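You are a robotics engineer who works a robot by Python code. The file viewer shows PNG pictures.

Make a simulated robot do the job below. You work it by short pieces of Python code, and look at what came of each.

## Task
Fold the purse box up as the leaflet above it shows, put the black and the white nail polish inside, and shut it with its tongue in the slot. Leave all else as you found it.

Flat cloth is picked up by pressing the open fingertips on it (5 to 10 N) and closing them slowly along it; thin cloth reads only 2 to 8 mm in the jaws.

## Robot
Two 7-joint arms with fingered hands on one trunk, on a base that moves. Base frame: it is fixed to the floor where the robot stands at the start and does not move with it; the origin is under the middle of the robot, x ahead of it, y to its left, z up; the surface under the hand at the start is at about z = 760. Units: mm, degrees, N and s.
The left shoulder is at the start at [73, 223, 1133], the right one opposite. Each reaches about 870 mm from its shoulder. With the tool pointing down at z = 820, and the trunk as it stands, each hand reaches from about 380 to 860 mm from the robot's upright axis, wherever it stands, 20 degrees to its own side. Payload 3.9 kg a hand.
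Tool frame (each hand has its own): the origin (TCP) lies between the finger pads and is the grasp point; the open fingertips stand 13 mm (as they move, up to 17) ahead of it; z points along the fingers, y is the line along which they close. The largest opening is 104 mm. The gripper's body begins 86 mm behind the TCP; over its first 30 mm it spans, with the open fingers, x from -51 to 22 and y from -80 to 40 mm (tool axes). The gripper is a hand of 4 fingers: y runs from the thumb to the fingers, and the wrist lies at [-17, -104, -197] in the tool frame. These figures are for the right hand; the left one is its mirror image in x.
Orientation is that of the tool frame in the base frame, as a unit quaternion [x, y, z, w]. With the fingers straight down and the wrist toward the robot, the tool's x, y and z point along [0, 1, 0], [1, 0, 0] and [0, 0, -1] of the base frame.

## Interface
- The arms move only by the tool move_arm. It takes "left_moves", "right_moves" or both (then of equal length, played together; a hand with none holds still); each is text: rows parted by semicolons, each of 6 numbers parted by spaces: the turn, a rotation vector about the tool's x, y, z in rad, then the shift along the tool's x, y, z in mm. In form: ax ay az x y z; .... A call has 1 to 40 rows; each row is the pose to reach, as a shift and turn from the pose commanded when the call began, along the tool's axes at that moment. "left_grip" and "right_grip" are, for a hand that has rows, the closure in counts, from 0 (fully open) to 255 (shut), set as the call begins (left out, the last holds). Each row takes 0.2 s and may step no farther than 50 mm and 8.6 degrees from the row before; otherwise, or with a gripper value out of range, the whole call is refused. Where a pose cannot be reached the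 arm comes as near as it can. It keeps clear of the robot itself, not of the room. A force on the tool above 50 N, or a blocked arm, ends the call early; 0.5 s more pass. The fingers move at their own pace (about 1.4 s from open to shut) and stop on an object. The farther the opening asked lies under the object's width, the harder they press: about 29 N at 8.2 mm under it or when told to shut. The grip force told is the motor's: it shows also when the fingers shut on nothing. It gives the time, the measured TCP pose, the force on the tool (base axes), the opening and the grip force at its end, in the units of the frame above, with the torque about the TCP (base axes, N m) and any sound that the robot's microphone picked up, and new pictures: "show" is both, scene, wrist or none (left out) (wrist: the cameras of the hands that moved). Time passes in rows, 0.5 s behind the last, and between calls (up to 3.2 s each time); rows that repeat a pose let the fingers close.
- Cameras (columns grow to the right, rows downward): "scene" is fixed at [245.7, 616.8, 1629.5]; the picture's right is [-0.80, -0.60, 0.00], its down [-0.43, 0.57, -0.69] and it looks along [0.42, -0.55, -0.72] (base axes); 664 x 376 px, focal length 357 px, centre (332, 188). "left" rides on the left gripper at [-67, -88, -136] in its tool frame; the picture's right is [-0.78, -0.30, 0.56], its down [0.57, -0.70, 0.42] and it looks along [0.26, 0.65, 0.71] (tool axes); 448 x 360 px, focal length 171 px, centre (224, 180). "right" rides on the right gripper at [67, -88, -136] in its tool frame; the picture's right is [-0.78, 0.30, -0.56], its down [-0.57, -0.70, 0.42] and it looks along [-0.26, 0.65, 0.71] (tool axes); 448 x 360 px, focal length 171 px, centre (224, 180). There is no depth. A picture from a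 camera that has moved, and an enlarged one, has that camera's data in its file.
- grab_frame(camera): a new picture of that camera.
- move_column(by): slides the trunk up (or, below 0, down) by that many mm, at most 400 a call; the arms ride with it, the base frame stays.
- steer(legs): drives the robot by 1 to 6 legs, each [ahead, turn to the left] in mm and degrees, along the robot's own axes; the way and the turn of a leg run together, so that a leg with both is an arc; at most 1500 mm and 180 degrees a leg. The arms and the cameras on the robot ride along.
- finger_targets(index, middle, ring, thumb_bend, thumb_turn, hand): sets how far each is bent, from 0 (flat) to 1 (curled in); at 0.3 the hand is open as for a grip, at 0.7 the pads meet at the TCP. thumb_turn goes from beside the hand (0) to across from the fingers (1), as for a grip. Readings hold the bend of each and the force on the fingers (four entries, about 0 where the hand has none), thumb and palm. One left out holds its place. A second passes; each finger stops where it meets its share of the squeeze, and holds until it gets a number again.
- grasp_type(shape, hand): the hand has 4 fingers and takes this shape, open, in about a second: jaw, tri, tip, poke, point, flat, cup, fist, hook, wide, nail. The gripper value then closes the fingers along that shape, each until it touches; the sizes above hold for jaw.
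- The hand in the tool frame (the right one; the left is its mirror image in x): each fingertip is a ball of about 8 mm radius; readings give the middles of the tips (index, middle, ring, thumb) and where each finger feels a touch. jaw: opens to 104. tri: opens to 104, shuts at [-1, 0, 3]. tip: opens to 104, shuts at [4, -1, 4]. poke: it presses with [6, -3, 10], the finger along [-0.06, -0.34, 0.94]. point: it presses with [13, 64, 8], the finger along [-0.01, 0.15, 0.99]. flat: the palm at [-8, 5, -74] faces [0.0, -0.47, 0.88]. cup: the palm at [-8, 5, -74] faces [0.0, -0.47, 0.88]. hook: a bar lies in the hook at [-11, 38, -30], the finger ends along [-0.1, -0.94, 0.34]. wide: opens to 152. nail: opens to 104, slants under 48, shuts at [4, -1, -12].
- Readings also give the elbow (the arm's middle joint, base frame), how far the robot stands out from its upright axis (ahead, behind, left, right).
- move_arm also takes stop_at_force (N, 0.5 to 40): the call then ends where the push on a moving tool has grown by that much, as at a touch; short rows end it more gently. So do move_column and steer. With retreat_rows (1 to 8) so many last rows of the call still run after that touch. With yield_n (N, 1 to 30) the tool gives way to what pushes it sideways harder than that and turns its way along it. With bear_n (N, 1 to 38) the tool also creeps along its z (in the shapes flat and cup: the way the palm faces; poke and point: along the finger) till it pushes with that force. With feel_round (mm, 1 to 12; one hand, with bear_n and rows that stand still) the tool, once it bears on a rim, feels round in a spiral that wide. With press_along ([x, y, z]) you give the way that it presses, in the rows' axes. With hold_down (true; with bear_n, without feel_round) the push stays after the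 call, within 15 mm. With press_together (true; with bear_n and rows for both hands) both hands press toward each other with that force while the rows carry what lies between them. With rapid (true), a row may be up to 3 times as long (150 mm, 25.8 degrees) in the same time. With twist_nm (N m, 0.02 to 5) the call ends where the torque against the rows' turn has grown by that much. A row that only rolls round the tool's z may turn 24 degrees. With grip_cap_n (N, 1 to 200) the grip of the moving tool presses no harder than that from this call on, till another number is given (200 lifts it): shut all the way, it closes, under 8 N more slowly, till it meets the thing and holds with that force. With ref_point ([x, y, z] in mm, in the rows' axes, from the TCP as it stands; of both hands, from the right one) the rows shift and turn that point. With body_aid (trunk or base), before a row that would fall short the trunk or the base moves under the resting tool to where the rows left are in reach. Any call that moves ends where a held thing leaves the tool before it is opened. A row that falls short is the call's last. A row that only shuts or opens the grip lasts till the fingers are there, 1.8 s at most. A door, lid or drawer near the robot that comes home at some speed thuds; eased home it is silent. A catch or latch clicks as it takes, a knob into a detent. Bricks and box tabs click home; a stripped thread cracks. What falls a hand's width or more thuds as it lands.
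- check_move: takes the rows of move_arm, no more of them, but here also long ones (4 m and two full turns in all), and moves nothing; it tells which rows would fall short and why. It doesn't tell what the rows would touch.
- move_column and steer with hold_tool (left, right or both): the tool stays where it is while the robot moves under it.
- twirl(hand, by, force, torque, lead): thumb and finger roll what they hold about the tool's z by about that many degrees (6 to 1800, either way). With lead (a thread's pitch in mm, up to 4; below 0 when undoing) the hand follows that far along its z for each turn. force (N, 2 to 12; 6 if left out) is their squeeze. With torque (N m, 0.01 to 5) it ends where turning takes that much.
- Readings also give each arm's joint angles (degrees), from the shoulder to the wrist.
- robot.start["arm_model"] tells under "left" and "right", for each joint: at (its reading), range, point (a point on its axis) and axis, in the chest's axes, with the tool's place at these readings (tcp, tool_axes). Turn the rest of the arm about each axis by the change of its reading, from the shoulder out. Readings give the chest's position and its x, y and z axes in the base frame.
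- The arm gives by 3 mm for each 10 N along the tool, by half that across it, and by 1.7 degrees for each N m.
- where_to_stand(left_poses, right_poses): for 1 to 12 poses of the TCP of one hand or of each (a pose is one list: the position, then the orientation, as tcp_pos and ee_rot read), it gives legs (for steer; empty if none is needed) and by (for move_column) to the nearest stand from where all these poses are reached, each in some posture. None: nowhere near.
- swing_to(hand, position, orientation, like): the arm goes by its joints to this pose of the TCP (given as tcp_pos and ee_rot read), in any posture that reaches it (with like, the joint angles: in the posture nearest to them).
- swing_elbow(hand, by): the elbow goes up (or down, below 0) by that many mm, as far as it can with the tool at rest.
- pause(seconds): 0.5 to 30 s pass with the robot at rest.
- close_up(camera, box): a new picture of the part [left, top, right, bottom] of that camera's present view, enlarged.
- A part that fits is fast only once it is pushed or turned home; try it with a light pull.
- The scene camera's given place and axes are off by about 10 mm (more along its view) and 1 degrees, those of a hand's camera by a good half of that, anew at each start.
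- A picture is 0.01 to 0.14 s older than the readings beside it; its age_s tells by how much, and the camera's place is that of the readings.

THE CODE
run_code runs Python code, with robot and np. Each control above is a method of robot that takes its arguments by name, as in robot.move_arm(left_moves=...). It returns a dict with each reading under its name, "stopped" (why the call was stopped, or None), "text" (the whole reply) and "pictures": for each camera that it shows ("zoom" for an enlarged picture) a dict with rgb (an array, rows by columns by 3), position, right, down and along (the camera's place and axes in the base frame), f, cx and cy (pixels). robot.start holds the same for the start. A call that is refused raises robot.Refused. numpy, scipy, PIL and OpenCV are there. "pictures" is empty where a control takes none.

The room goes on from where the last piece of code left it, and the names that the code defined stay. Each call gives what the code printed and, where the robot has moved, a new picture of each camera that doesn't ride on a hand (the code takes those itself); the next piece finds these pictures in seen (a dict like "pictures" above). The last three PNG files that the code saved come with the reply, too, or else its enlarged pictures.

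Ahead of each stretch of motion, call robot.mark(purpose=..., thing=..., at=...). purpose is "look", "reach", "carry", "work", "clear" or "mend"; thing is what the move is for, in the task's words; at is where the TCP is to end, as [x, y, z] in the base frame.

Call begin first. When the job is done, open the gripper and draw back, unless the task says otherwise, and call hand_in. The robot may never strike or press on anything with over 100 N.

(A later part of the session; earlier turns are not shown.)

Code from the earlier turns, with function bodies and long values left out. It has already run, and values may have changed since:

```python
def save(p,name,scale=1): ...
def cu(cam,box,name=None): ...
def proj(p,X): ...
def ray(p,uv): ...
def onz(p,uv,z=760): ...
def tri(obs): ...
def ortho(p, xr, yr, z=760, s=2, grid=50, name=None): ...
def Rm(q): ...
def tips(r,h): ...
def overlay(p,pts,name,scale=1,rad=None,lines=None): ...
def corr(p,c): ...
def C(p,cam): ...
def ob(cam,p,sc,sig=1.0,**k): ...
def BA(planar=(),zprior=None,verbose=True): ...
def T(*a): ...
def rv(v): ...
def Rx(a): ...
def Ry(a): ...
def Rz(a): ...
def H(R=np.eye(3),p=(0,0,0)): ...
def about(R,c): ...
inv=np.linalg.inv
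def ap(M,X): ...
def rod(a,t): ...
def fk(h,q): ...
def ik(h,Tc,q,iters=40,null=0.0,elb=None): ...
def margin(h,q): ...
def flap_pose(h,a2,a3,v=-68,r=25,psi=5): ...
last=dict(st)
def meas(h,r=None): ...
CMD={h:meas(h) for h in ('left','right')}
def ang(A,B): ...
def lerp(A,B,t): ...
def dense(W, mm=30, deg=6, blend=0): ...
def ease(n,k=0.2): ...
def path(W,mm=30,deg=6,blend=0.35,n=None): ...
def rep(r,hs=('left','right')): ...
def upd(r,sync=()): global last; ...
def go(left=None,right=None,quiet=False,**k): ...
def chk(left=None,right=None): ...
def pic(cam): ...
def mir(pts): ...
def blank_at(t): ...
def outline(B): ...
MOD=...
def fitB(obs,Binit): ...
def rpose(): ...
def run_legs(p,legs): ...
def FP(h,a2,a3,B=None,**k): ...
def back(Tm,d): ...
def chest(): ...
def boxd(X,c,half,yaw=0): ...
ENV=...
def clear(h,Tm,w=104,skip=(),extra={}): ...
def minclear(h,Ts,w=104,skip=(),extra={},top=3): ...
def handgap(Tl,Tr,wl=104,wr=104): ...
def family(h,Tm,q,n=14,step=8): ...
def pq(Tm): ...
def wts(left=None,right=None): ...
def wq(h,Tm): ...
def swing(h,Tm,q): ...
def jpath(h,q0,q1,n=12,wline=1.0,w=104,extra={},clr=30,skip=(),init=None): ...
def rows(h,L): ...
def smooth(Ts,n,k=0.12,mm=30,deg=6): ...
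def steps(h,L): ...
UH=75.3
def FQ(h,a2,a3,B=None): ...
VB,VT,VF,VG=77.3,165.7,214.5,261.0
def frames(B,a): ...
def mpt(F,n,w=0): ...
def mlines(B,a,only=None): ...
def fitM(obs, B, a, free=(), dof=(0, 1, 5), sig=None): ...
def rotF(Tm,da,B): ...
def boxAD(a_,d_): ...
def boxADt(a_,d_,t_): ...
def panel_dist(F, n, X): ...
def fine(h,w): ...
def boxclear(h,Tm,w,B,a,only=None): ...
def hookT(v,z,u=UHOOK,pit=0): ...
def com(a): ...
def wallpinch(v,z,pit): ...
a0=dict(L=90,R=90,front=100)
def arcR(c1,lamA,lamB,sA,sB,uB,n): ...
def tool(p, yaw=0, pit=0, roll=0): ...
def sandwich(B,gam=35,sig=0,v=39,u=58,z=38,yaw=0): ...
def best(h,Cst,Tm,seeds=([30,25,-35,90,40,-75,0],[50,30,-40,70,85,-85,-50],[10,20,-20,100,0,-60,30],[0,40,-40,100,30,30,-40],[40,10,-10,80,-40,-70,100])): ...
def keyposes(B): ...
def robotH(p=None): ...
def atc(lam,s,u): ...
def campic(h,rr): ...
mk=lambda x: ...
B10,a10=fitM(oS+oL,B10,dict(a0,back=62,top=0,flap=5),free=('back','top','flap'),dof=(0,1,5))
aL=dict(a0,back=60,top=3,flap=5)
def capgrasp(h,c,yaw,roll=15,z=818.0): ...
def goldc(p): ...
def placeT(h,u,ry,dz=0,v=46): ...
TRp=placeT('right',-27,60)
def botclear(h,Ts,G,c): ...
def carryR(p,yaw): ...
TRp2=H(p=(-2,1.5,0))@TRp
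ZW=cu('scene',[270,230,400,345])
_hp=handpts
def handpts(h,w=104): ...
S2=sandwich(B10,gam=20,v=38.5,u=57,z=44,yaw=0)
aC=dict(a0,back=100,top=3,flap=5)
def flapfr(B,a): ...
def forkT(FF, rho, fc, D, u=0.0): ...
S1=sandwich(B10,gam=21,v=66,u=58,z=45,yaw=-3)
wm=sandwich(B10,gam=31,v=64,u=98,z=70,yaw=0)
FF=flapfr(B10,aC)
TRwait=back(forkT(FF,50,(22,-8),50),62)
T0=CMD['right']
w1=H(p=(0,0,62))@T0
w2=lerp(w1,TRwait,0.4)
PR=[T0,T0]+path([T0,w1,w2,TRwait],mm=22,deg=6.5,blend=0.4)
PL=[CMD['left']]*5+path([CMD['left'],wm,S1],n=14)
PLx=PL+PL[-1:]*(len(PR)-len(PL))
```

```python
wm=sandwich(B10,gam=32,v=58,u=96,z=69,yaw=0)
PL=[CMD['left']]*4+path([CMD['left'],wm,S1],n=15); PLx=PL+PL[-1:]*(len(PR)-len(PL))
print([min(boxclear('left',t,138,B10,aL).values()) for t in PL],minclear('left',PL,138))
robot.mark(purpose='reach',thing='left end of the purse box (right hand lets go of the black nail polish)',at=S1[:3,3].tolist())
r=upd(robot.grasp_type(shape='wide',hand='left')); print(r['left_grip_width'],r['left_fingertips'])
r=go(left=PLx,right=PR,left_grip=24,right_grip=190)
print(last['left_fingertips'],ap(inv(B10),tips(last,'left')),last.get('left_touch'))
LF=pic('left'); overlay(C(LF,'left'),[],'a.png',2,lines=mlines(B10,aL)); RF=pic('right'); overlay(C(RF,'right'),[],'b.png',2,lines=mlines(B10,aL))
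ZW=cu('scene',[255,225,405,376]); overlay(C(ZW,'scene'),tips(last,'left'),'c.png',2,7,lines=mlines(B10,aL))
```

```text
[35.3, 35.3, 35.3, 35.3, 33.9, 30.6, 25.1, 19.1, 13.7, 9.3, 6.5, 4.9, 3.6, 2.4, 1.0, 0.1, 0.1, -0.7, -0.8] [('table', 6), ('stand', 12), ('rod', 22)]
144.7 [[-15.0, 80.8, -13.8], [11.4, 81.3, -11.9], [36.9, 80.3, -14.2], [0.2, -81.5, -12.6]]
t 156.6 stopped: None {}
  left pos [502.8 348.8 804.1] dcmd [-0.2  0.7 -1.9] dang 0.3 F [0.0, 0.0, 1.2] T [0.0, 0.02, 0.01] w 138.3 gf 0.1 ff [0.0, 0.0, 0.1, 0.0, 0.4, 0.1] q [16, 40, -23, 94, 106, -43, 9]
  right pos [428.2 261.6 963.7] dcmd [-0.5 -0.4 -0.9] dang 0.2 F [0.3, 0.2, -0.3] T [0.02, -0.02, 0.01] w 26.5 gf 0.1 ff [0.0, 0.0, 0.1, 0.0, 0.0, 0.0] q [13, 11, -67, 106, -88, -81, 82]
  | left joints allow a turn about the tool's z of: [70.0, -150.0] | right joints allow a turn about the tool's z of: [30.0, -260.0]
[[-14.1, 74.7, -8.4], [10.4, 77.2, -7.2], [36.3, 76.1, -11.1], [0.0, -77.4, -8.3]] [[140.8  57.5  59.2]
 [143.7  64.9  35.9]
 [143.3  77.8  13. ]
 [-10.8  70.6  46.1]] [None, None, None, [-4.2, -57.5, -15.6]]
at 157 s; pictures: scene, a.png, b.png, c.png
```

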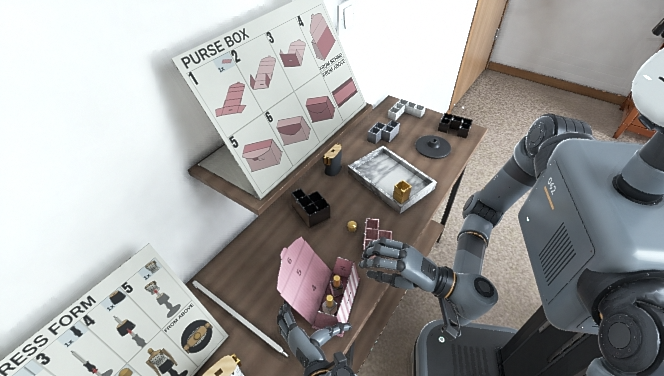

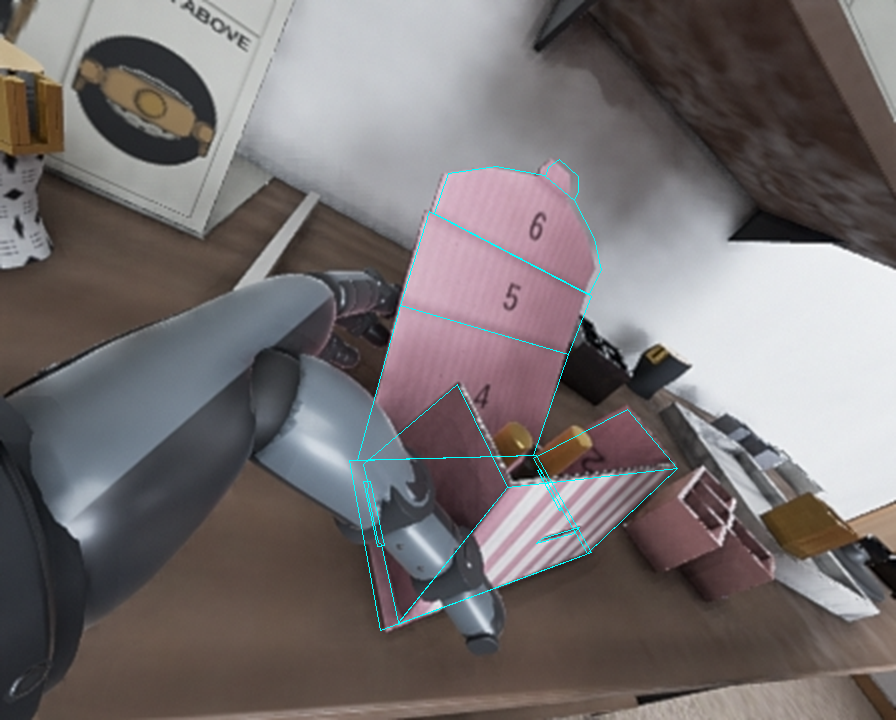

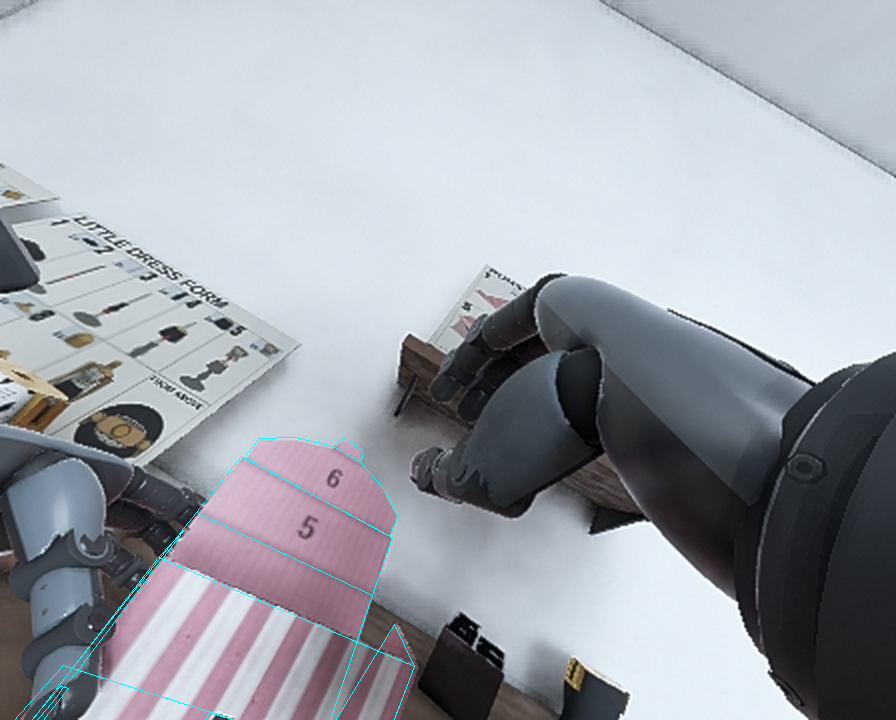

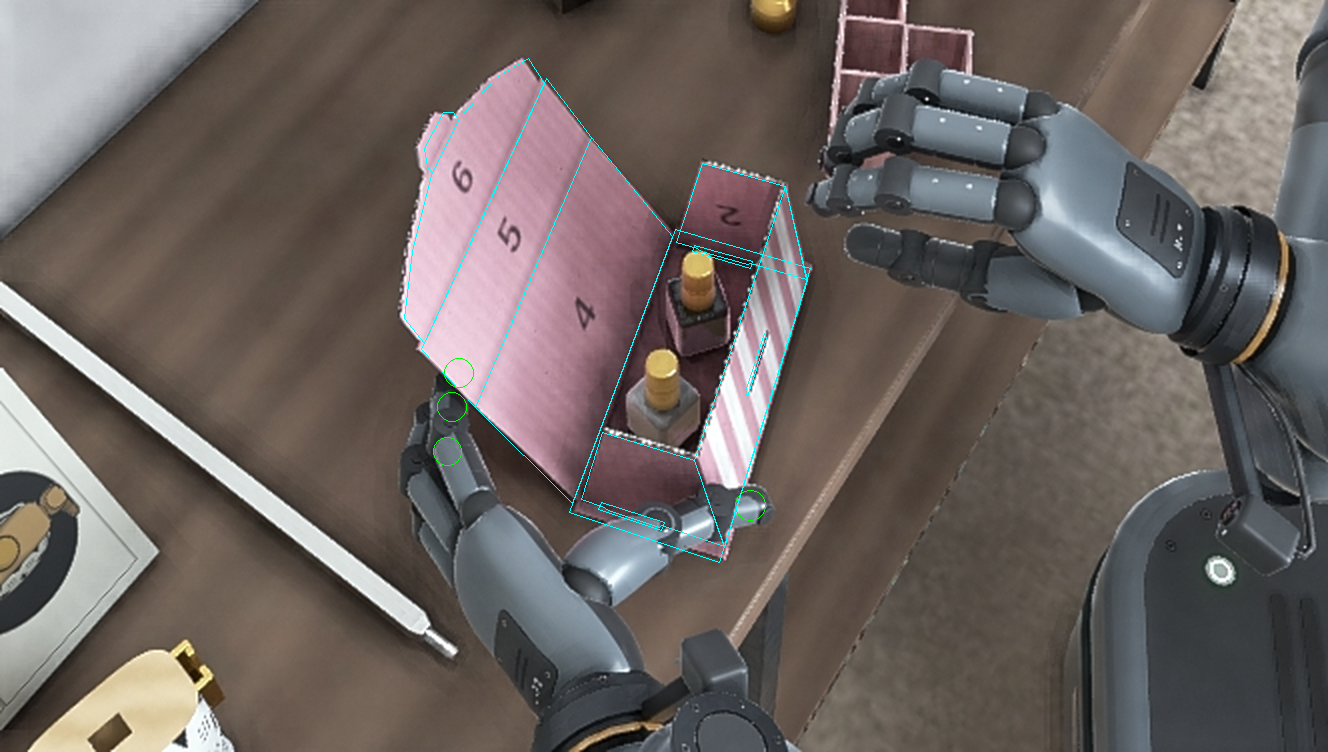

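```python
pl=pic('left'); pr=pic('right'); ps=pic('scene')
save(pl,'l.png',2); save(pr,'r.png',2); save(ps,'s.png',2)
print(last['text'])
```

```text
time_s: 156.6
left_tcp_pos: [502.8, 348.8, 804.1]
left_ee_rot: [0.493, 0.659, -0.341, 0.455]
left_wrist_force: [0.0, 0.0, 1.2]
left_ft_torque: [0.0, 0.02, 0.01]
left_grip_width: 138.3
left_gripper_force: 0.1
left_shape: wide
left_bend: [0.2, 0.2, 0.18, 0.0, 0.96]
left_finger forces: [0.0, 0.0, 0.1, 0.0, 0.4, 0.1]
left_fingertips: [[-14.1, 74.7, -8.4], [10.4, 77.2, -7.2], [36.3, 76.1, -11.1], [0.0, -77.4, -8.3]]
left_touch: [-, -, -, [-4.2, -57.5, -15.6]]
left_joint angles: [15.9, 40.5, -23.4, 93.9, 106.4, -43.3, 8.9]
left_elbow: [9.5, 425.0, 920.5]
right_tcp_pos: [428.2, 261.6, 963.7]
right_ee_rot: [0.477, 0.678, 0.457, 0.323]
right_wrist_force: [0.3, 0.2, -0.3]
right_ft_torque: [0.02, -0.02, 0.01]
right_grip_width: 26.5
right_gripper_force: 0.1
right_shape: jaw
right_bend: [0.6, 0.6, 0.59, 0.6, 1.0]
right_finger forces: [0.0, 0.0, 0.1, 0.0, 0.0, 0.0]
right_fingertips: [[9.4, 20.3, 3.8], [-11.1, 20.8, 4.1], [-31.5, 22.1, -0.3], [0.6, -21.4, 2.3]]
right_joint angles: [12.6, 10.9, -67.1, 105.9, -88.2, -81.1, 82.0]
right_elbow: [305.6, -146.8, 852.3]
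left joints allow a turn about the tool's z of: [70.0, -150.0]
right joints allow a turn about the tool's z of: [30.0, -260.0]
trunk travel left (down, up): [-585.0, 355.0]
robot x, y, heading: [53.5, -8.9, 29.9]
stands out: [663.0, 240.0, 476.0, 311.0]
chest position: [54.8, -6.5, 1131.8]
chest axes: [[0.8675, 0.4974, -0.0001], [-0.4974, 0.8675, -0.0002], [0.0, 0.0002, 1.0]]
at 157 s; pictures: l.png, r.png, s.png
```

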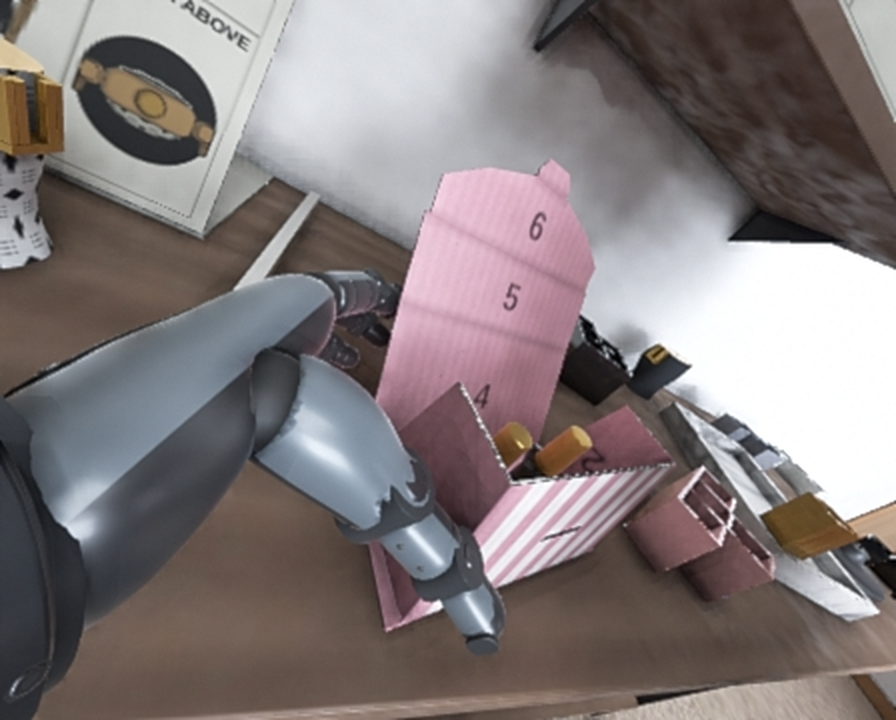

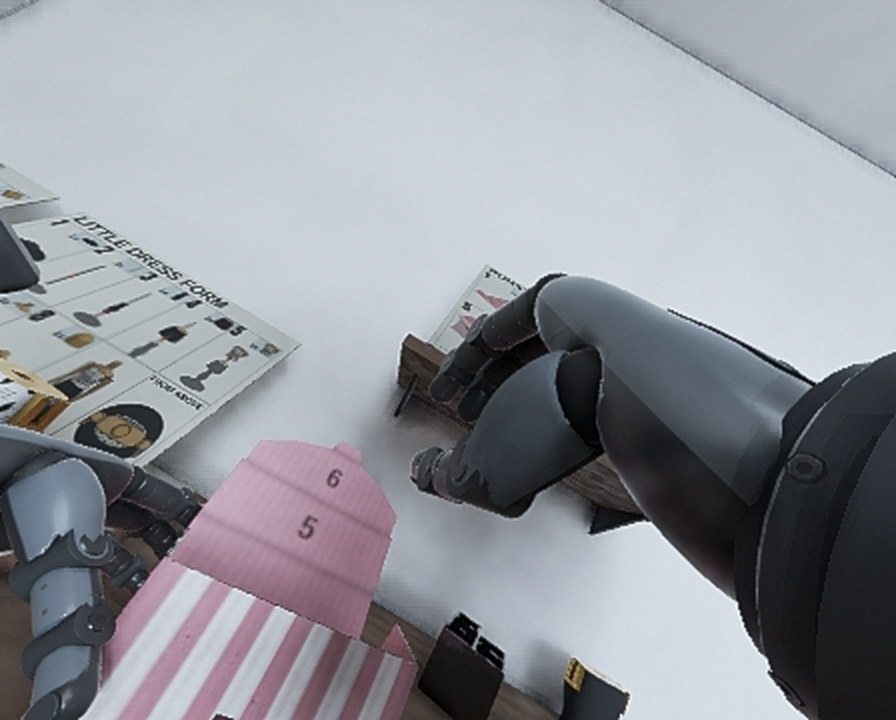

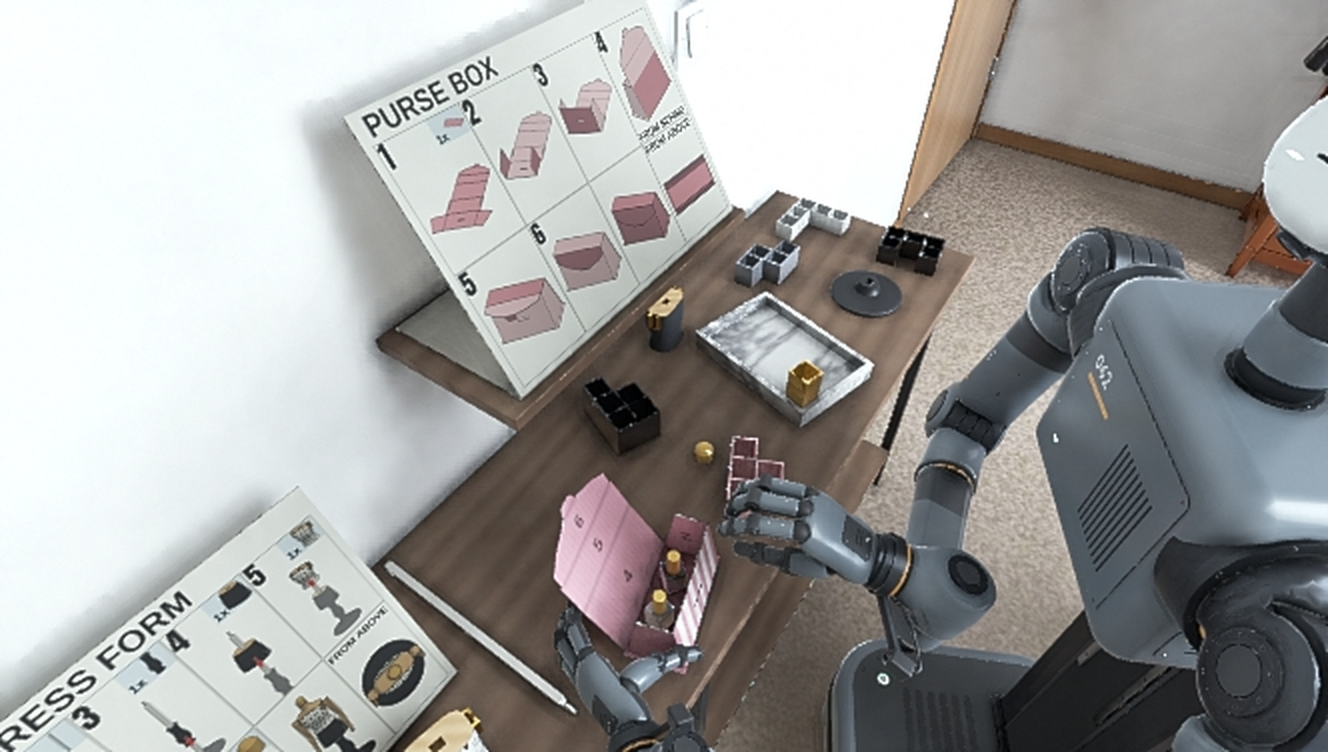

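```python
S1=CMD['left'].copy()
S2=sandwich(B10,gam=20,v=38.5,u=57,z=44,yaw=0)
Sm=lerp(S1,S2,0.5)
print(np.round(ap(inv(B10),[S1[:3,3],Sm[:3,3],S2[:3,3]]),1))
robot.mark(purpose='work',thing='purse box back (step 4), held shut',at=[float(x) for x in S2[:3,3]])
r=go(left=[lerp(S1,Sm,0.65),Sm],left_grip=87,grip_cap_n=18)
print(np.round(ap(inv(B10),tips(last,'left')),1)); print(last['left_touch'],last['left_finger forces'])
pl=pic('left'); pr=pic('right'); ps=cu('scene',[250,210,410,370])
save(pl,'l.png',2); save(pr,'r.png',2); save(ps,'s.png',1)
```

```text
[[66.  58.  45. ]
 [52.2 57.5 44.5]
 [38.5 57.  44. ]]
t 157.5 stopped: None {}
  left pos [488.3 344.  803.2] dcmd [-1.9  1.  -2.3] dang 0.2 F [0.6, 0.0, -0.3] T [-0.03, -0.02, -0.01] w 124.2 gf 11.3 ff [0.2, 0.0, 0.0, 0.1, 0.0, 0.0] q [12, 42, -23, 98, 106, -41, 10]
  | left joints allow a turn about the tool's z of: [80.0, -160.0]
[[114.5  52.8  54.7]
 [110.5  57.5  30.1]
 [111.7  70.    9.4]
 [-26.3  69.   45. ]]
Traceback (most recent call last):
  File "code93", line 7, in <module>
    print(np.round(ap(inv(B10),tips(last,'left')),1)); print(last['left_touch'],last['left_finger forces'])
                                                             ~~~~^^^^^^^^^^^^^^
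KeyError: 'left_touch'
at 158 s; pictures: scene
```

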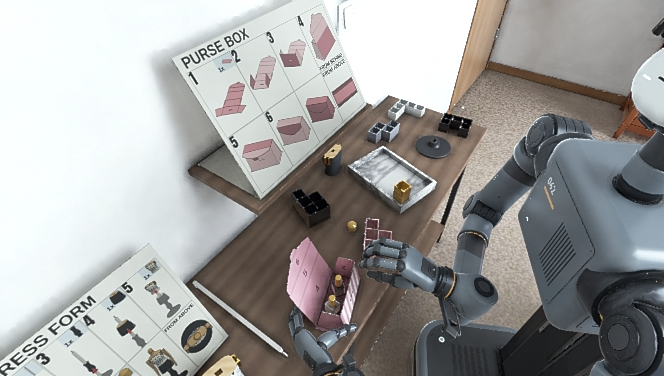

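```python
print(last['text'])
pl=pic('left'); pr=pic('right'); ps=cu('scene',[250,210,410,370])
save(pl,'l.png',2); save(pr,'r.png',2); save(ps,'s.png',1)
r=robot.grab_frame(camera='left'); print(r['text'])
```

```text
time_s: 157.5
left_tcp_pos: [488.3, 344.0, 803.2]
left_ee_rot: [0.484, 0.663, -0.336, 0.462]
left_wrist_force: [0.6, 0.0, -0.3]
left_ft_torque: [-0.03, -0.02, -0.01]
left_grip_width: 124.2
left_gripper_force: 11.3
left_shape: wide
left_bend: [0.28, 0.3, 0.3, 0.0, 0.96]
left_finger forces: [0.2, 0.0, 0.0, 0.1, 0.0, 0.0]
left_fingertips: [[-13.1, 63.9, -0.2], [11.5, 59.7, 4.0], [35.3, 60.5, -0.5], [0.0, -77.4, -8.3]]
left_joint angles: [12.4, 41.8, -22.9, 98.0, 105.8, -40.9, 10.1]
left_elbow: [-10.9, 420.3, 920.7]
right_tcp_pos: [428.2, 261.7, 963.6]
right_ee_rot: [0.477, 0.679, 0.457, 0.322]
right_wrist_force: [0.8, 0.4, 0.4]
right_ft_torque: [0.0, -0.01, 0.0]
right_grip_width: 26.5
right_gripper_force: 0.0
right_shape: jaw
right_bend: [0.6, 0.6, 0.59, 0.6, 1.0]
right_finger forces: [0.0, 0.1, 0.0, 0.1, 0.0, 0.1]
right_fingertips: [[9.4, 20.3, 3.8], [-11.1, 20.8, 4.1], [-31.5, 22.1, -0.3], [0.6, -21.4, 2.3]]
right_joint angles: [12.6, 10.9, -67.1, 105.9, -88.1, -81.1, 82.0]
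right_elbow: [305.6, -146.8, 852.3]
left joints allow a turn about the tool's z of: [80.0, -160.0]
trunk travel left (down, up): [-585.0, 355.0]
robot x, y, heading: [53.5, -8.9, 29.9]
stands out: [637.0, 240.0, 483.0, 311.0]
chest position: [55.1, -6.6, 1131.8]
chest axes: [[0.8676, 0.4973, -0.0003], [-0.4973, 0.8676, 0.0], [0.0002, 0.0002, 1.0]]
taken
at 158 s; pictures: l.png, r.png, s.png
```

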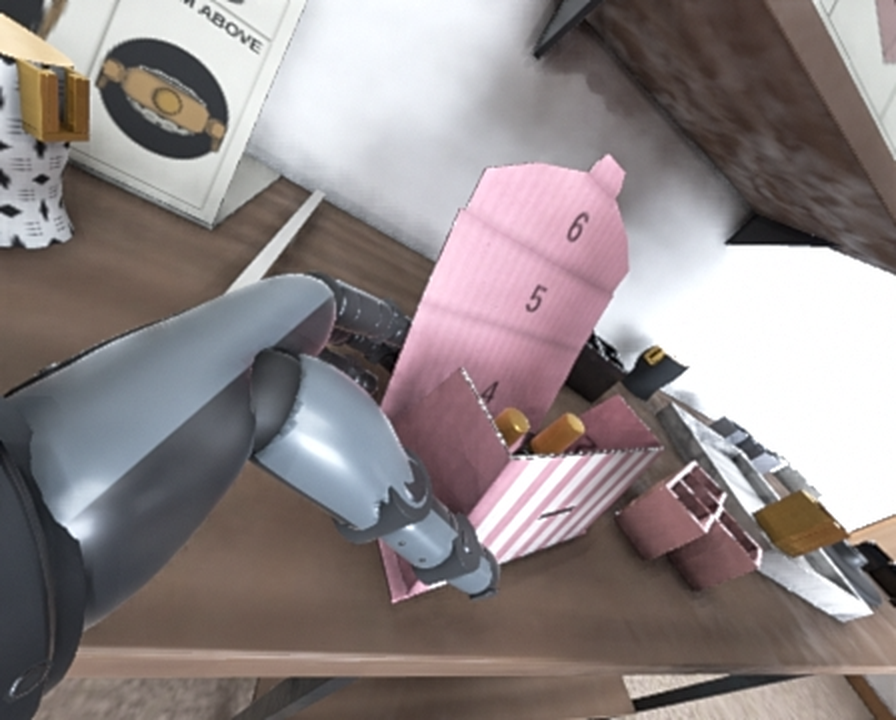

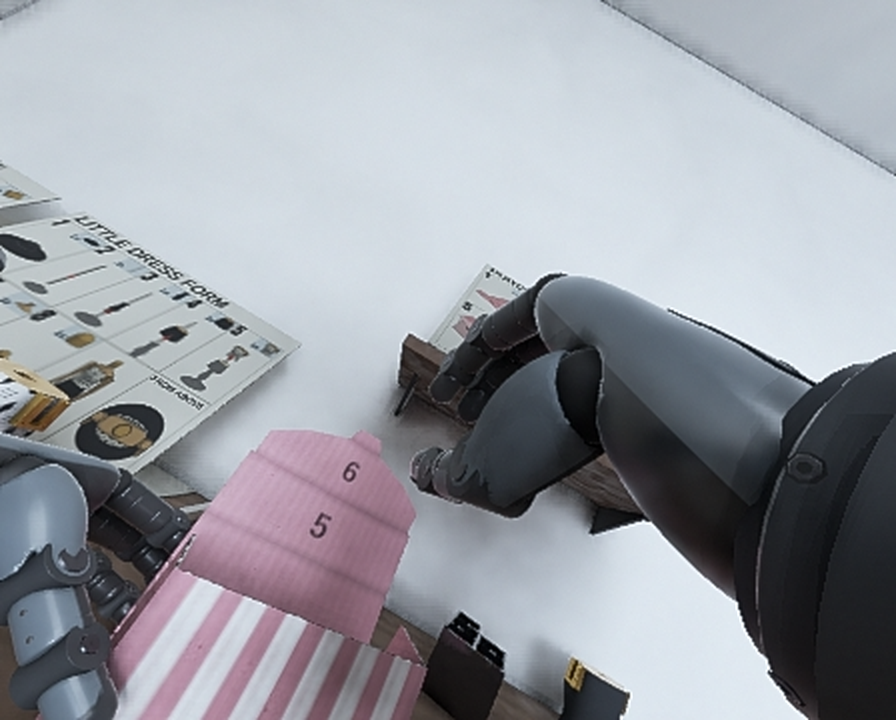

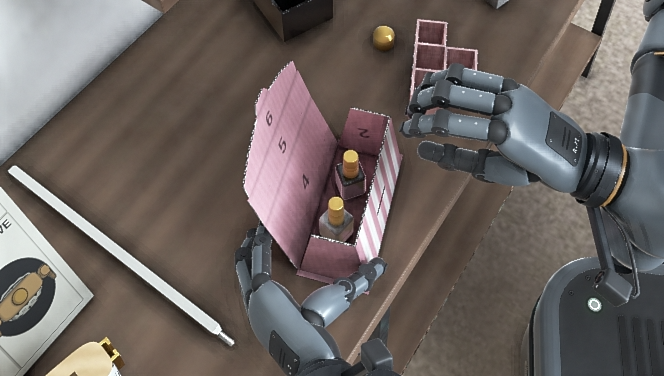

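```python
r=robot.pause(seconds=0.5); upd(r)
print('\n'.join(l for l in r['text'].split('\n') if l.startswith('left')))
pl=pic('left'); pr=pic('right'); ps=cu('scene',[270,225,390,345])
overlay(C(pl,'left'),[],'l.png',2,lines=mlines(B10,aL))
overlay(C(pr,'right'),[],'r.png',2,lines=mlines(B10,aL))
overlay(C(ps,'scene'),[],'s.png',1.5,lines=mlines(B10,aL))
```

```text
left_tcp_pos: [488.3, 344.1, 804.8]
left_ee_rot: [0.484, 0.662, -0.337, 0.462]
left_wrist_force: [-1.3, -0.5, -0.2]
left_mean force: [-0.71, 0.25, 0.42]
left_ft_torque: [-0.02, 0.02, -0.03]
left_grip_width: 96.7
left_gripper_force: 3.5
left_shape: wide
left_bend: [0.33, 0.32, 0.33, 0.32, 0.98]
left_finger forces: [0.3, 0.0, 0.0, 0.1, 1.0, 0.0]
left_fingertips: [[-12.6, 55.7, 4.1], [11.3, 56.6, 4.8], [33.9, 55.2, 0.4], [-0.3, -57.6, 1.3]]
left_touch: [[-14.8, 41.9, -20.3], -, -, [-1.3, -48.1, -3.5]]
left_joint angles: [12.5, 41.8, -22.8, 97.9, 106.0, -41.2, 10.0]
left_elbow: [-8.7, 419.3, 919.4]
at 159 s; pictures: scene, l.png, r.png, s.png
```

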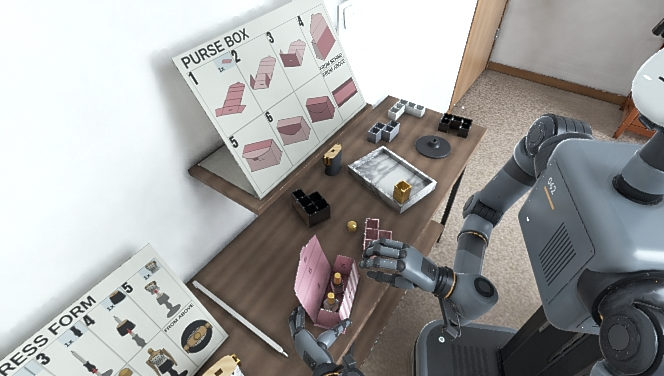

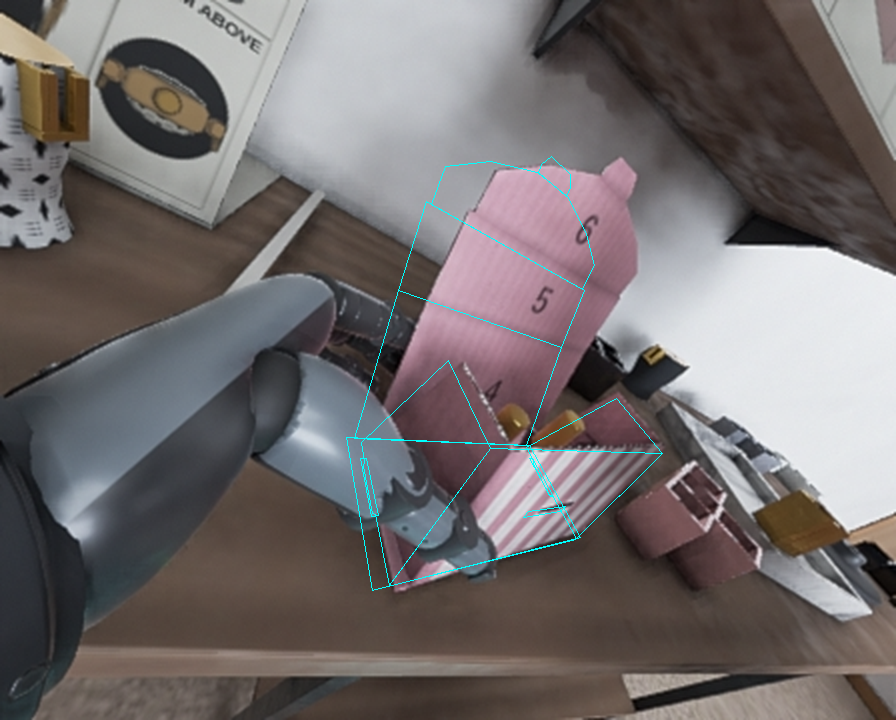

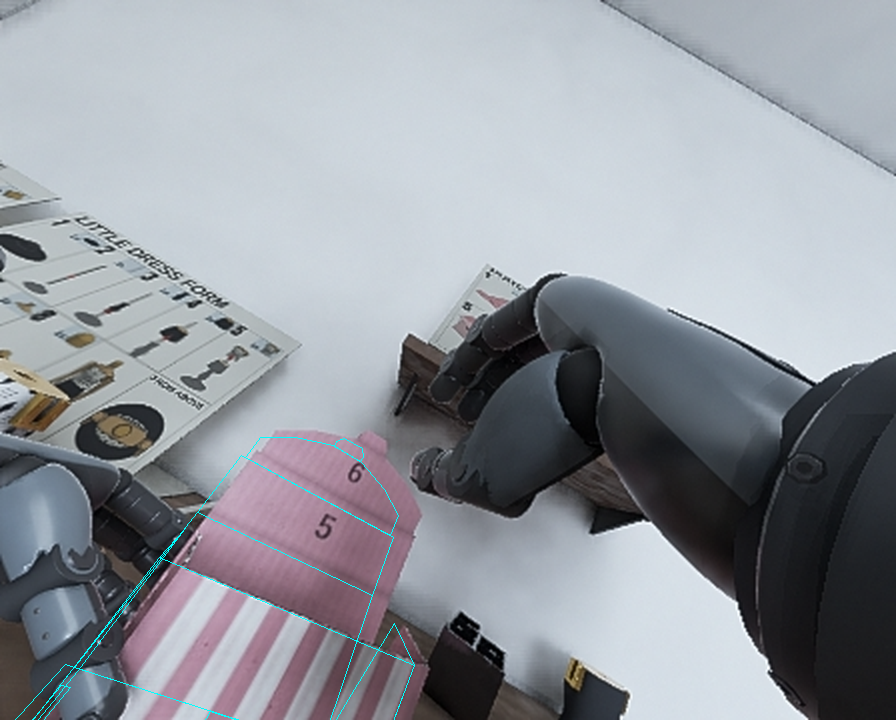

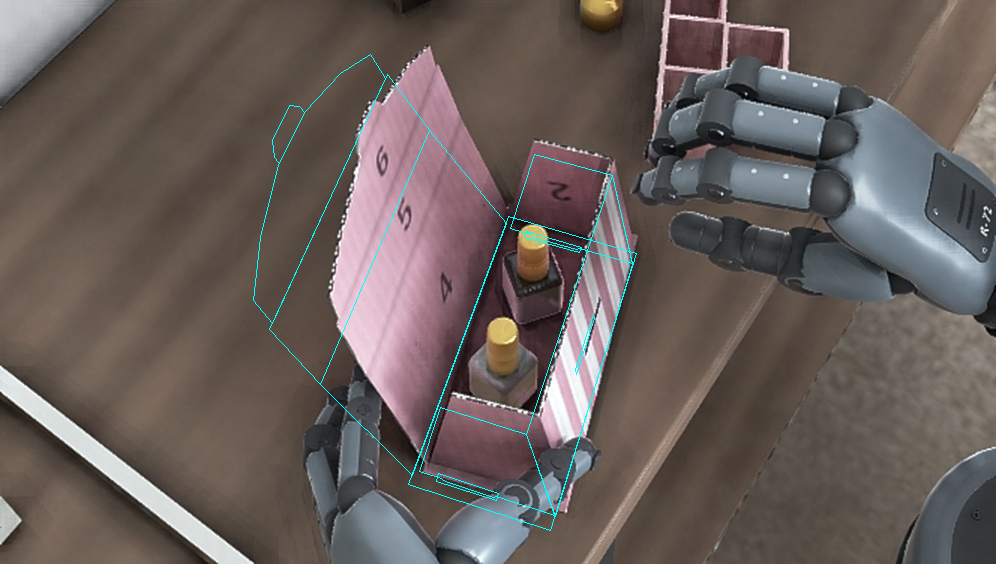

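```python
for k in ['MP','PT','PAN','SL']:
    if k in globals(): print(k,globals()[k])
print(VB,VT,VF,VG,UH)
zl=cu('left',[180,60,340,310]); save(zl,'zl.png',1.5); print(zl['rgb'].shape)
save(ps,'s.png',1.5)
```

```text
PAN {'base': [(0, 82.9), (77.3, 82.9), (77.3, -82.9), (0, -82.9)], 'front': [(-87.4, 75.3), (0, 75.3), (0, -75.3), (-87.4, -75.3)], 'L': [(-87.4, 75.3), (-94.8, 118.5), (-13.8, 148), (-11.7, 136), (-9, 134.4), (-4.3, 108.5), (-6.5, 106.6), (-1.2, 75.3)], 'back': [(77.3, 78.2), (165.7, 78.2), (165.7, -78.2), (77.3, -78.2)], 'top': [(165.7, 78.2), (214.5, 78.2), (214.5, -78.2), (165.7, -78.2)], 'flap': [(214.5, 75.1), (234.3, 75.1), (249.6, 50.3), (261.0, 16), (261.0, -16), (249.6, -50.3), (234.3, -75.1), (214.5, -75.1)], 'tongue': [(261.0, 15.5), (266, 15.5), (273, 10.5), (273, -10.5), (266, -15.5), (261.0, -15.5)], 'R': [(-87.4, -75.3), (-94.8, -118.5), (-13.8, -148), (-11.7, -136), (-9, -134.4), (-4.3, -108.5), (-6.5, -106.6), (-1.2, -75.3)]}
SL {'base': [[(31.4, 73), (64.3, 73), (64.3, 77), (31.4, 77)], [(31.4, -73), (64.3, -73), (64.3, -77), (31.4, -77)]], 'front': [[(-39.5, 16.4), (-44.2, 16.4), (-44.2, -16.4), (-39.5, -16.4)]]}
77.3 165.7 214.5 261.0 75.3
(360, 448, 3)
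at 159 s; pictures: zl.png, s.png
```

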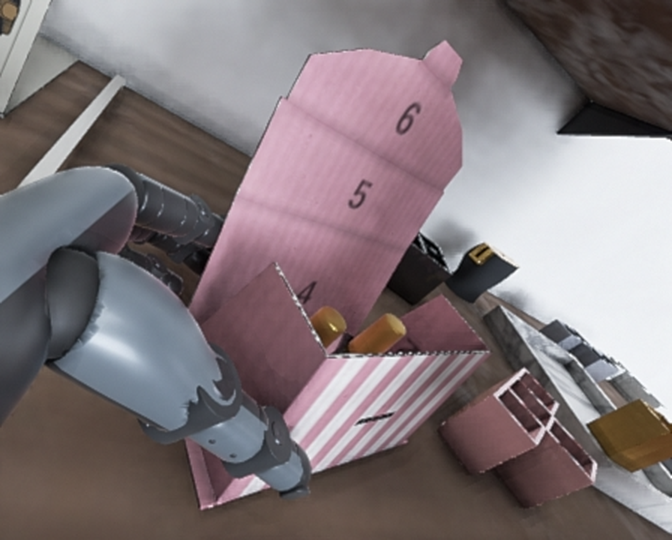

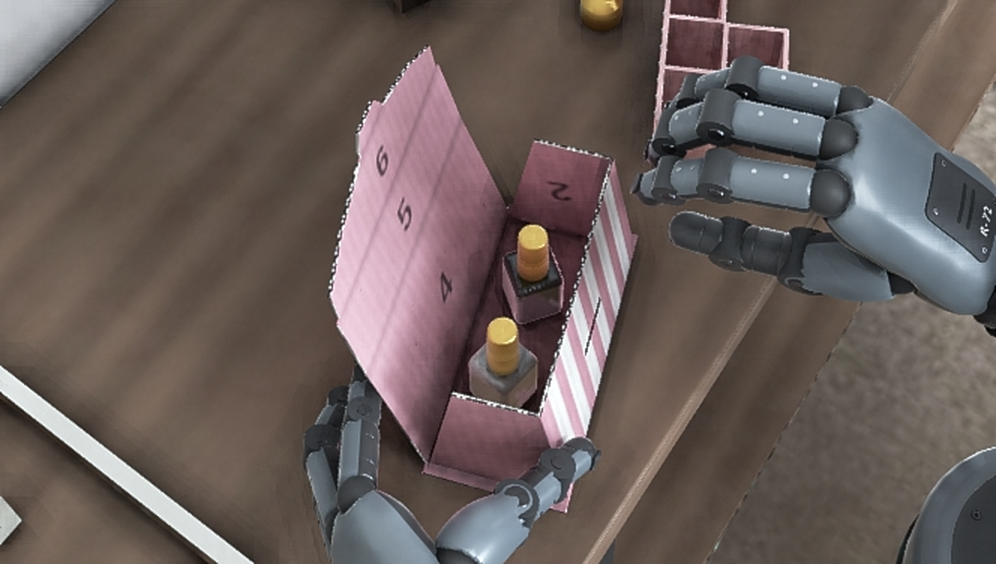

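```python
print(MOD)
obs=[(C(ps,'scene'),1.5,dict(cLt=(452,393),cRt=(535,141),fLot=(541,414),fRot=(612,157),bFL=(566,512),bFR=(637,236),bBL=(423,472),p6R2=(429,46),p6L2=(330,293))),
     (C(zl,'left'),1.5,dict(cLt=(276,263),cRt=(443,294),fLot=(328,355),fRot=(488,351),bFL=(201,509),bFR=(410,441),tgL=(445,41),tgR=(462,60),p6L2=(310,55)))]
try:
    B11,a11=fitM(obs,B10,dict(aL,back=73),free=('back','top','flap'))
except Exception as e: print(e)
```

```text
{'bBL': (77.3, 82.9), 'bBR': (77.3, -82.9), 'bFL': (0, 82.9), 'bFR': (0, -82.9), 'fLob': (-13.8, 148), 'fRob': (-13.8, -148), 'fRot': (-94.8, -118.5), 'fLot': (-94.8, 118.5), 'cRt': (-87.4, -75.3), 'cLt': (-87.4, 75.3), 'p6L': (234.3, 75.1), 'p6R': (234.3, -75.1), 's3_a': (-39.5, 16.4), 's3_b': (-44.2, 16.4), 's3_c': (-39.5, -16.4), 's3_d': (-44.2, -16.4), 'sL_ni': (31.4, 73), 'sL_no': (31.4, 77), 'sR_ni': (31.4, -73), 'sR_no': (31.4, -77), 'sR_fi': (64.3, -73), 'sR_fo': (64.3, -77), 'sL_fi': (64.3, 73), 'sL_fo': (64.3, 77), 'tabL1': (-4.3, 108.5), 'tabR1': (-4.3, -108.5), 'tabL2': (-9, 134.4), 'tabR2': (-9, -134.4), 'p5L': (214.5, 78.2), 'p5R': (214.5, -78.2), 'p4L': (165.7, 78.2), 'p4R': (165.7, -78.2), 'tgL': (273, 10.5), 'tgR': (273, -10.5), 'tgLb': (261.0, 15.8), 'tgRb': (261.0, -15.8), 'p6L2': (249.6, 50.3), 'p6R2': (249.6, -50.3)}
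pose [460.8 264.2 761. ] rpy [ 0.  0. 22.] {'L': 90.0, 'R': 90.0, 'front': 100.0, 'back': 62.7, 'top': 25.6, 'flap': -0.7} res [ 42.6  15.7  42.1  13.2 -42.5  -5.6 -42.2  -5.3  -0.5   4.4  -0.3   3.6  -0.9   4.4 -12.3  15.7   3.7 -21.6  15.8  34.4  28.7  37.4 -22.  -33.4 -29.9 -33.5
  -2.2   4.3  -2.8   4.   -2.7   4.4  -2.1   5.6  21.    0.8]
at 159 s; pictures: none, as the robot has not moved
```

```python
obs=[(C(ps,'scene'),1.5,dict(fLot=(452,393),fRot=(535,141),cLt=(541,414),cRt=(612,157),bFL=(566,512),bFR=(637,236),bBL=(423,472),p6R=(429,46),p6L=(330,293))),
     (C(zl,'left'),1.5,dict(fLot=(276,263),fRot=(443,294),cLt=(328,355),cRt=(488,351),bFL=(201,509),bFR=(410,441),tgL=(445,41),tgR=(462,60),p6L=(310,55)))]
B11,a11=fitM(obs,B10,dict(aL,back=73),free=('back','top','flap'))
print(np.round(ap(inv(B11),tips(last,'left')),1)); print(np.round(ap(inv(B11),[meas('left')[:3,3]]),1))
print(np.round(ap(inv(B11)@meas('left'),[[-14.8, 41.9, -20.3],[-1.3, -48.1, -3.5]]),1))
print(np.round((inv(B11)@meas('left'))[:3,:3],2))
```

```text
pose [464.7 261.2 761. ] rpy [ 0.  0. 22.] {'L': 90.0, 'R': 90.0, 'front': 100.0, 'back': 75.3, 'top': -0.0, 'flap': 2.9} res [-0.4  0.1 -1.6 -0.6 -1.4  1.  -1.   0.5 -1.9 -0.4 -1.8 -0.7 -1.9 -0.2 -1.  -0.4 -0.4  2.1  0.7  1.8 -0.3  2.1  0.5  2.4  2.2  2.   0.8  0.3 -2.2  0.8 -0.6
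  0.8 -0.2  1.9  1.9  1.3]
[[107.9  55.7  54.3]
 [109.4  63.2  31.6]
 [108.9  75.2  11.9]
 [ -4.6  71.   43.6]]
[[53.  68.  43.8]]
[[95.8 78.8 64.7]
 [ 5.2 74.5 46.2]]
[[ 0.   1.  -0.1]
 [ 0.3 -0.1 -0.9]
 [-0.9  0.  -0.3]]
at 159 s; pictures: none, as the robot has not moved
```

```python
Sm=CMD['left'].copy()
S3=sandwich(B11,gam=20,v=39,u=64,z=44,yaw=-2)
robot.mark(purpose='work',thing='purse box back (step 4), held shut',at=[float(x) for x in S3[:3,3]])
r=go(left=[lerp(Sm,S3,0.75),S3,S3,S3],left_grip=255,grip_cap_n=16)
print(np.round(ap(inv(B11),tips(last,'left')),1)); print(last.get('left_touch'),last['left_finger forces'],last['left_bend'])
pl=pic('left'); pr=pic('right'); ps=cu('scene',[270,225,390,345])
save(pl,'l.png',2); save(pr,'r.png',2); save(ps,'s.png',1.5)
```

```text
t 159.9 stopped: None {}
  left pos [476.5 337.5 804.6] dcmd [-0.3  2.4 -0.4] dang 0.4 F [-0.4, -0.4, 0.6] T [0.0, 0.02, 0.04] w 72.8 gf 16.0 ff [4.0, 0.7, 1.3, 0.1, 6.0, 0.0] q [9, 43, -23, 103, 104, -37, 13]
  | left joints allow a turn about the tool's z of: [100.0, -170.0]
[[77.3 56.8 51.6]
 [81.8 65.  31.3]
 [83.9 76.  12. ]
 [ 3.4 63.5 43.3]]
[[-9.5, 32.1, 5.8], [11.8, 35.3, 4.0], [33.2, 38.1, 1.3], [0.7, -30.4, 5.0]] [4.0, 0.7, 1.3, 0.1, 6.0, 0.0] [0.46, 0.44, 0.42, 0.41, 1.0]
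at 160 s; pictures: scene, l.png, r.png, s.png
```

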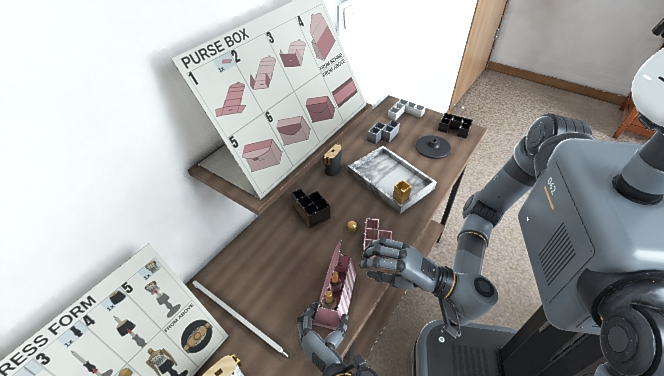

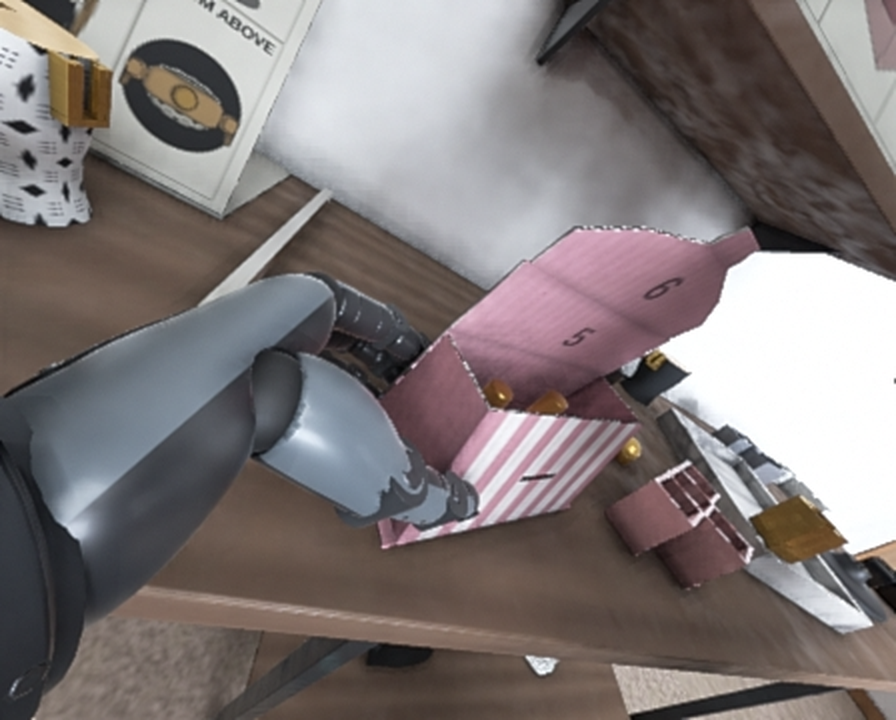

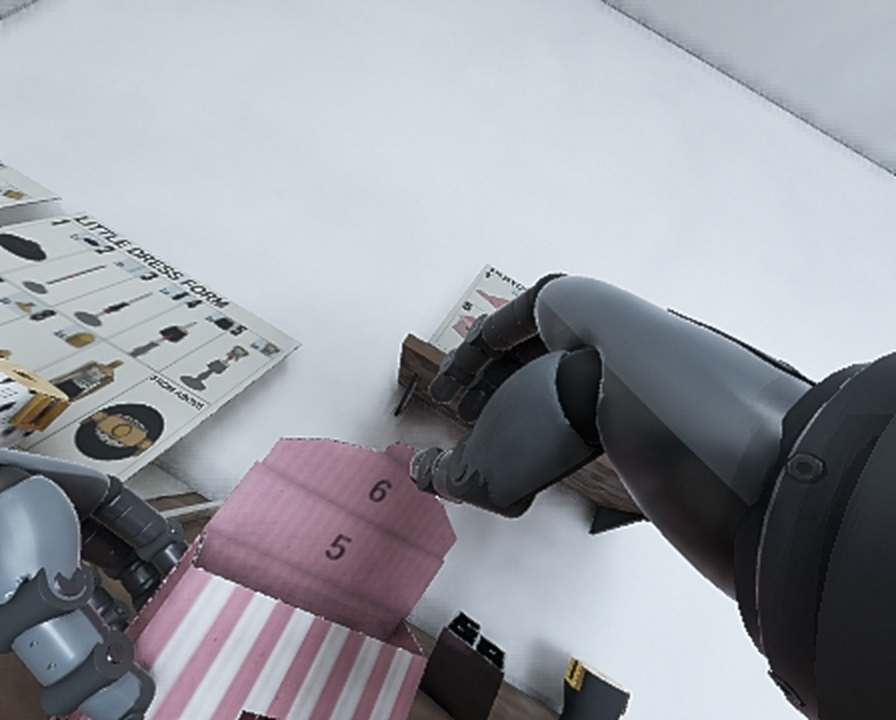

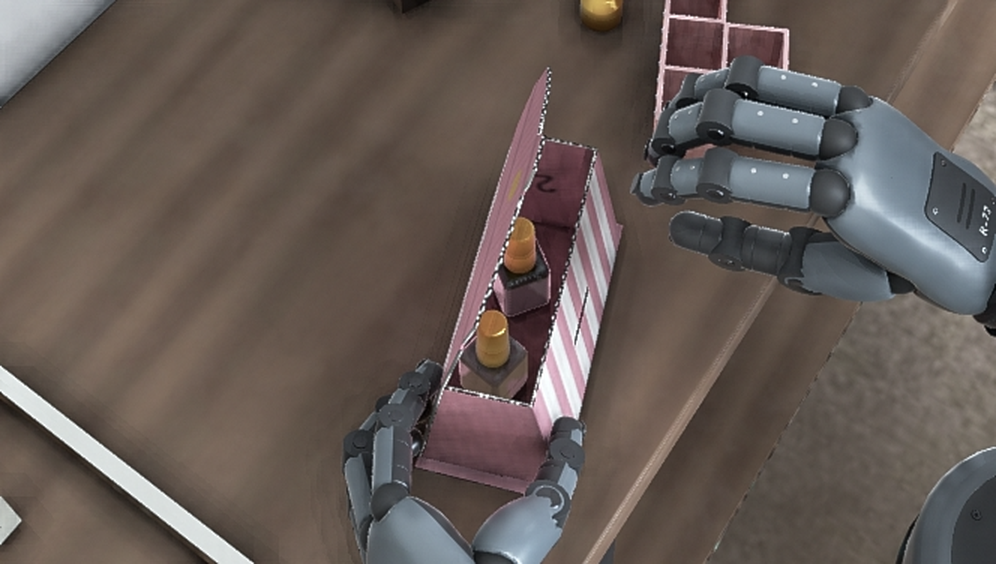

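```python
zl=cu('left',[180,100,390,285]); save(zl,'zl.png',2.2)
zr=cu('right',[60,205,250,358]); save(zr,'zr.png',2.2)
zs=cu('scene',[300,235,370,335]); save(zs,'zs.png',1.6)
```

```text
at 160 s; pictures: zl.png, zr.png, zs.png
```

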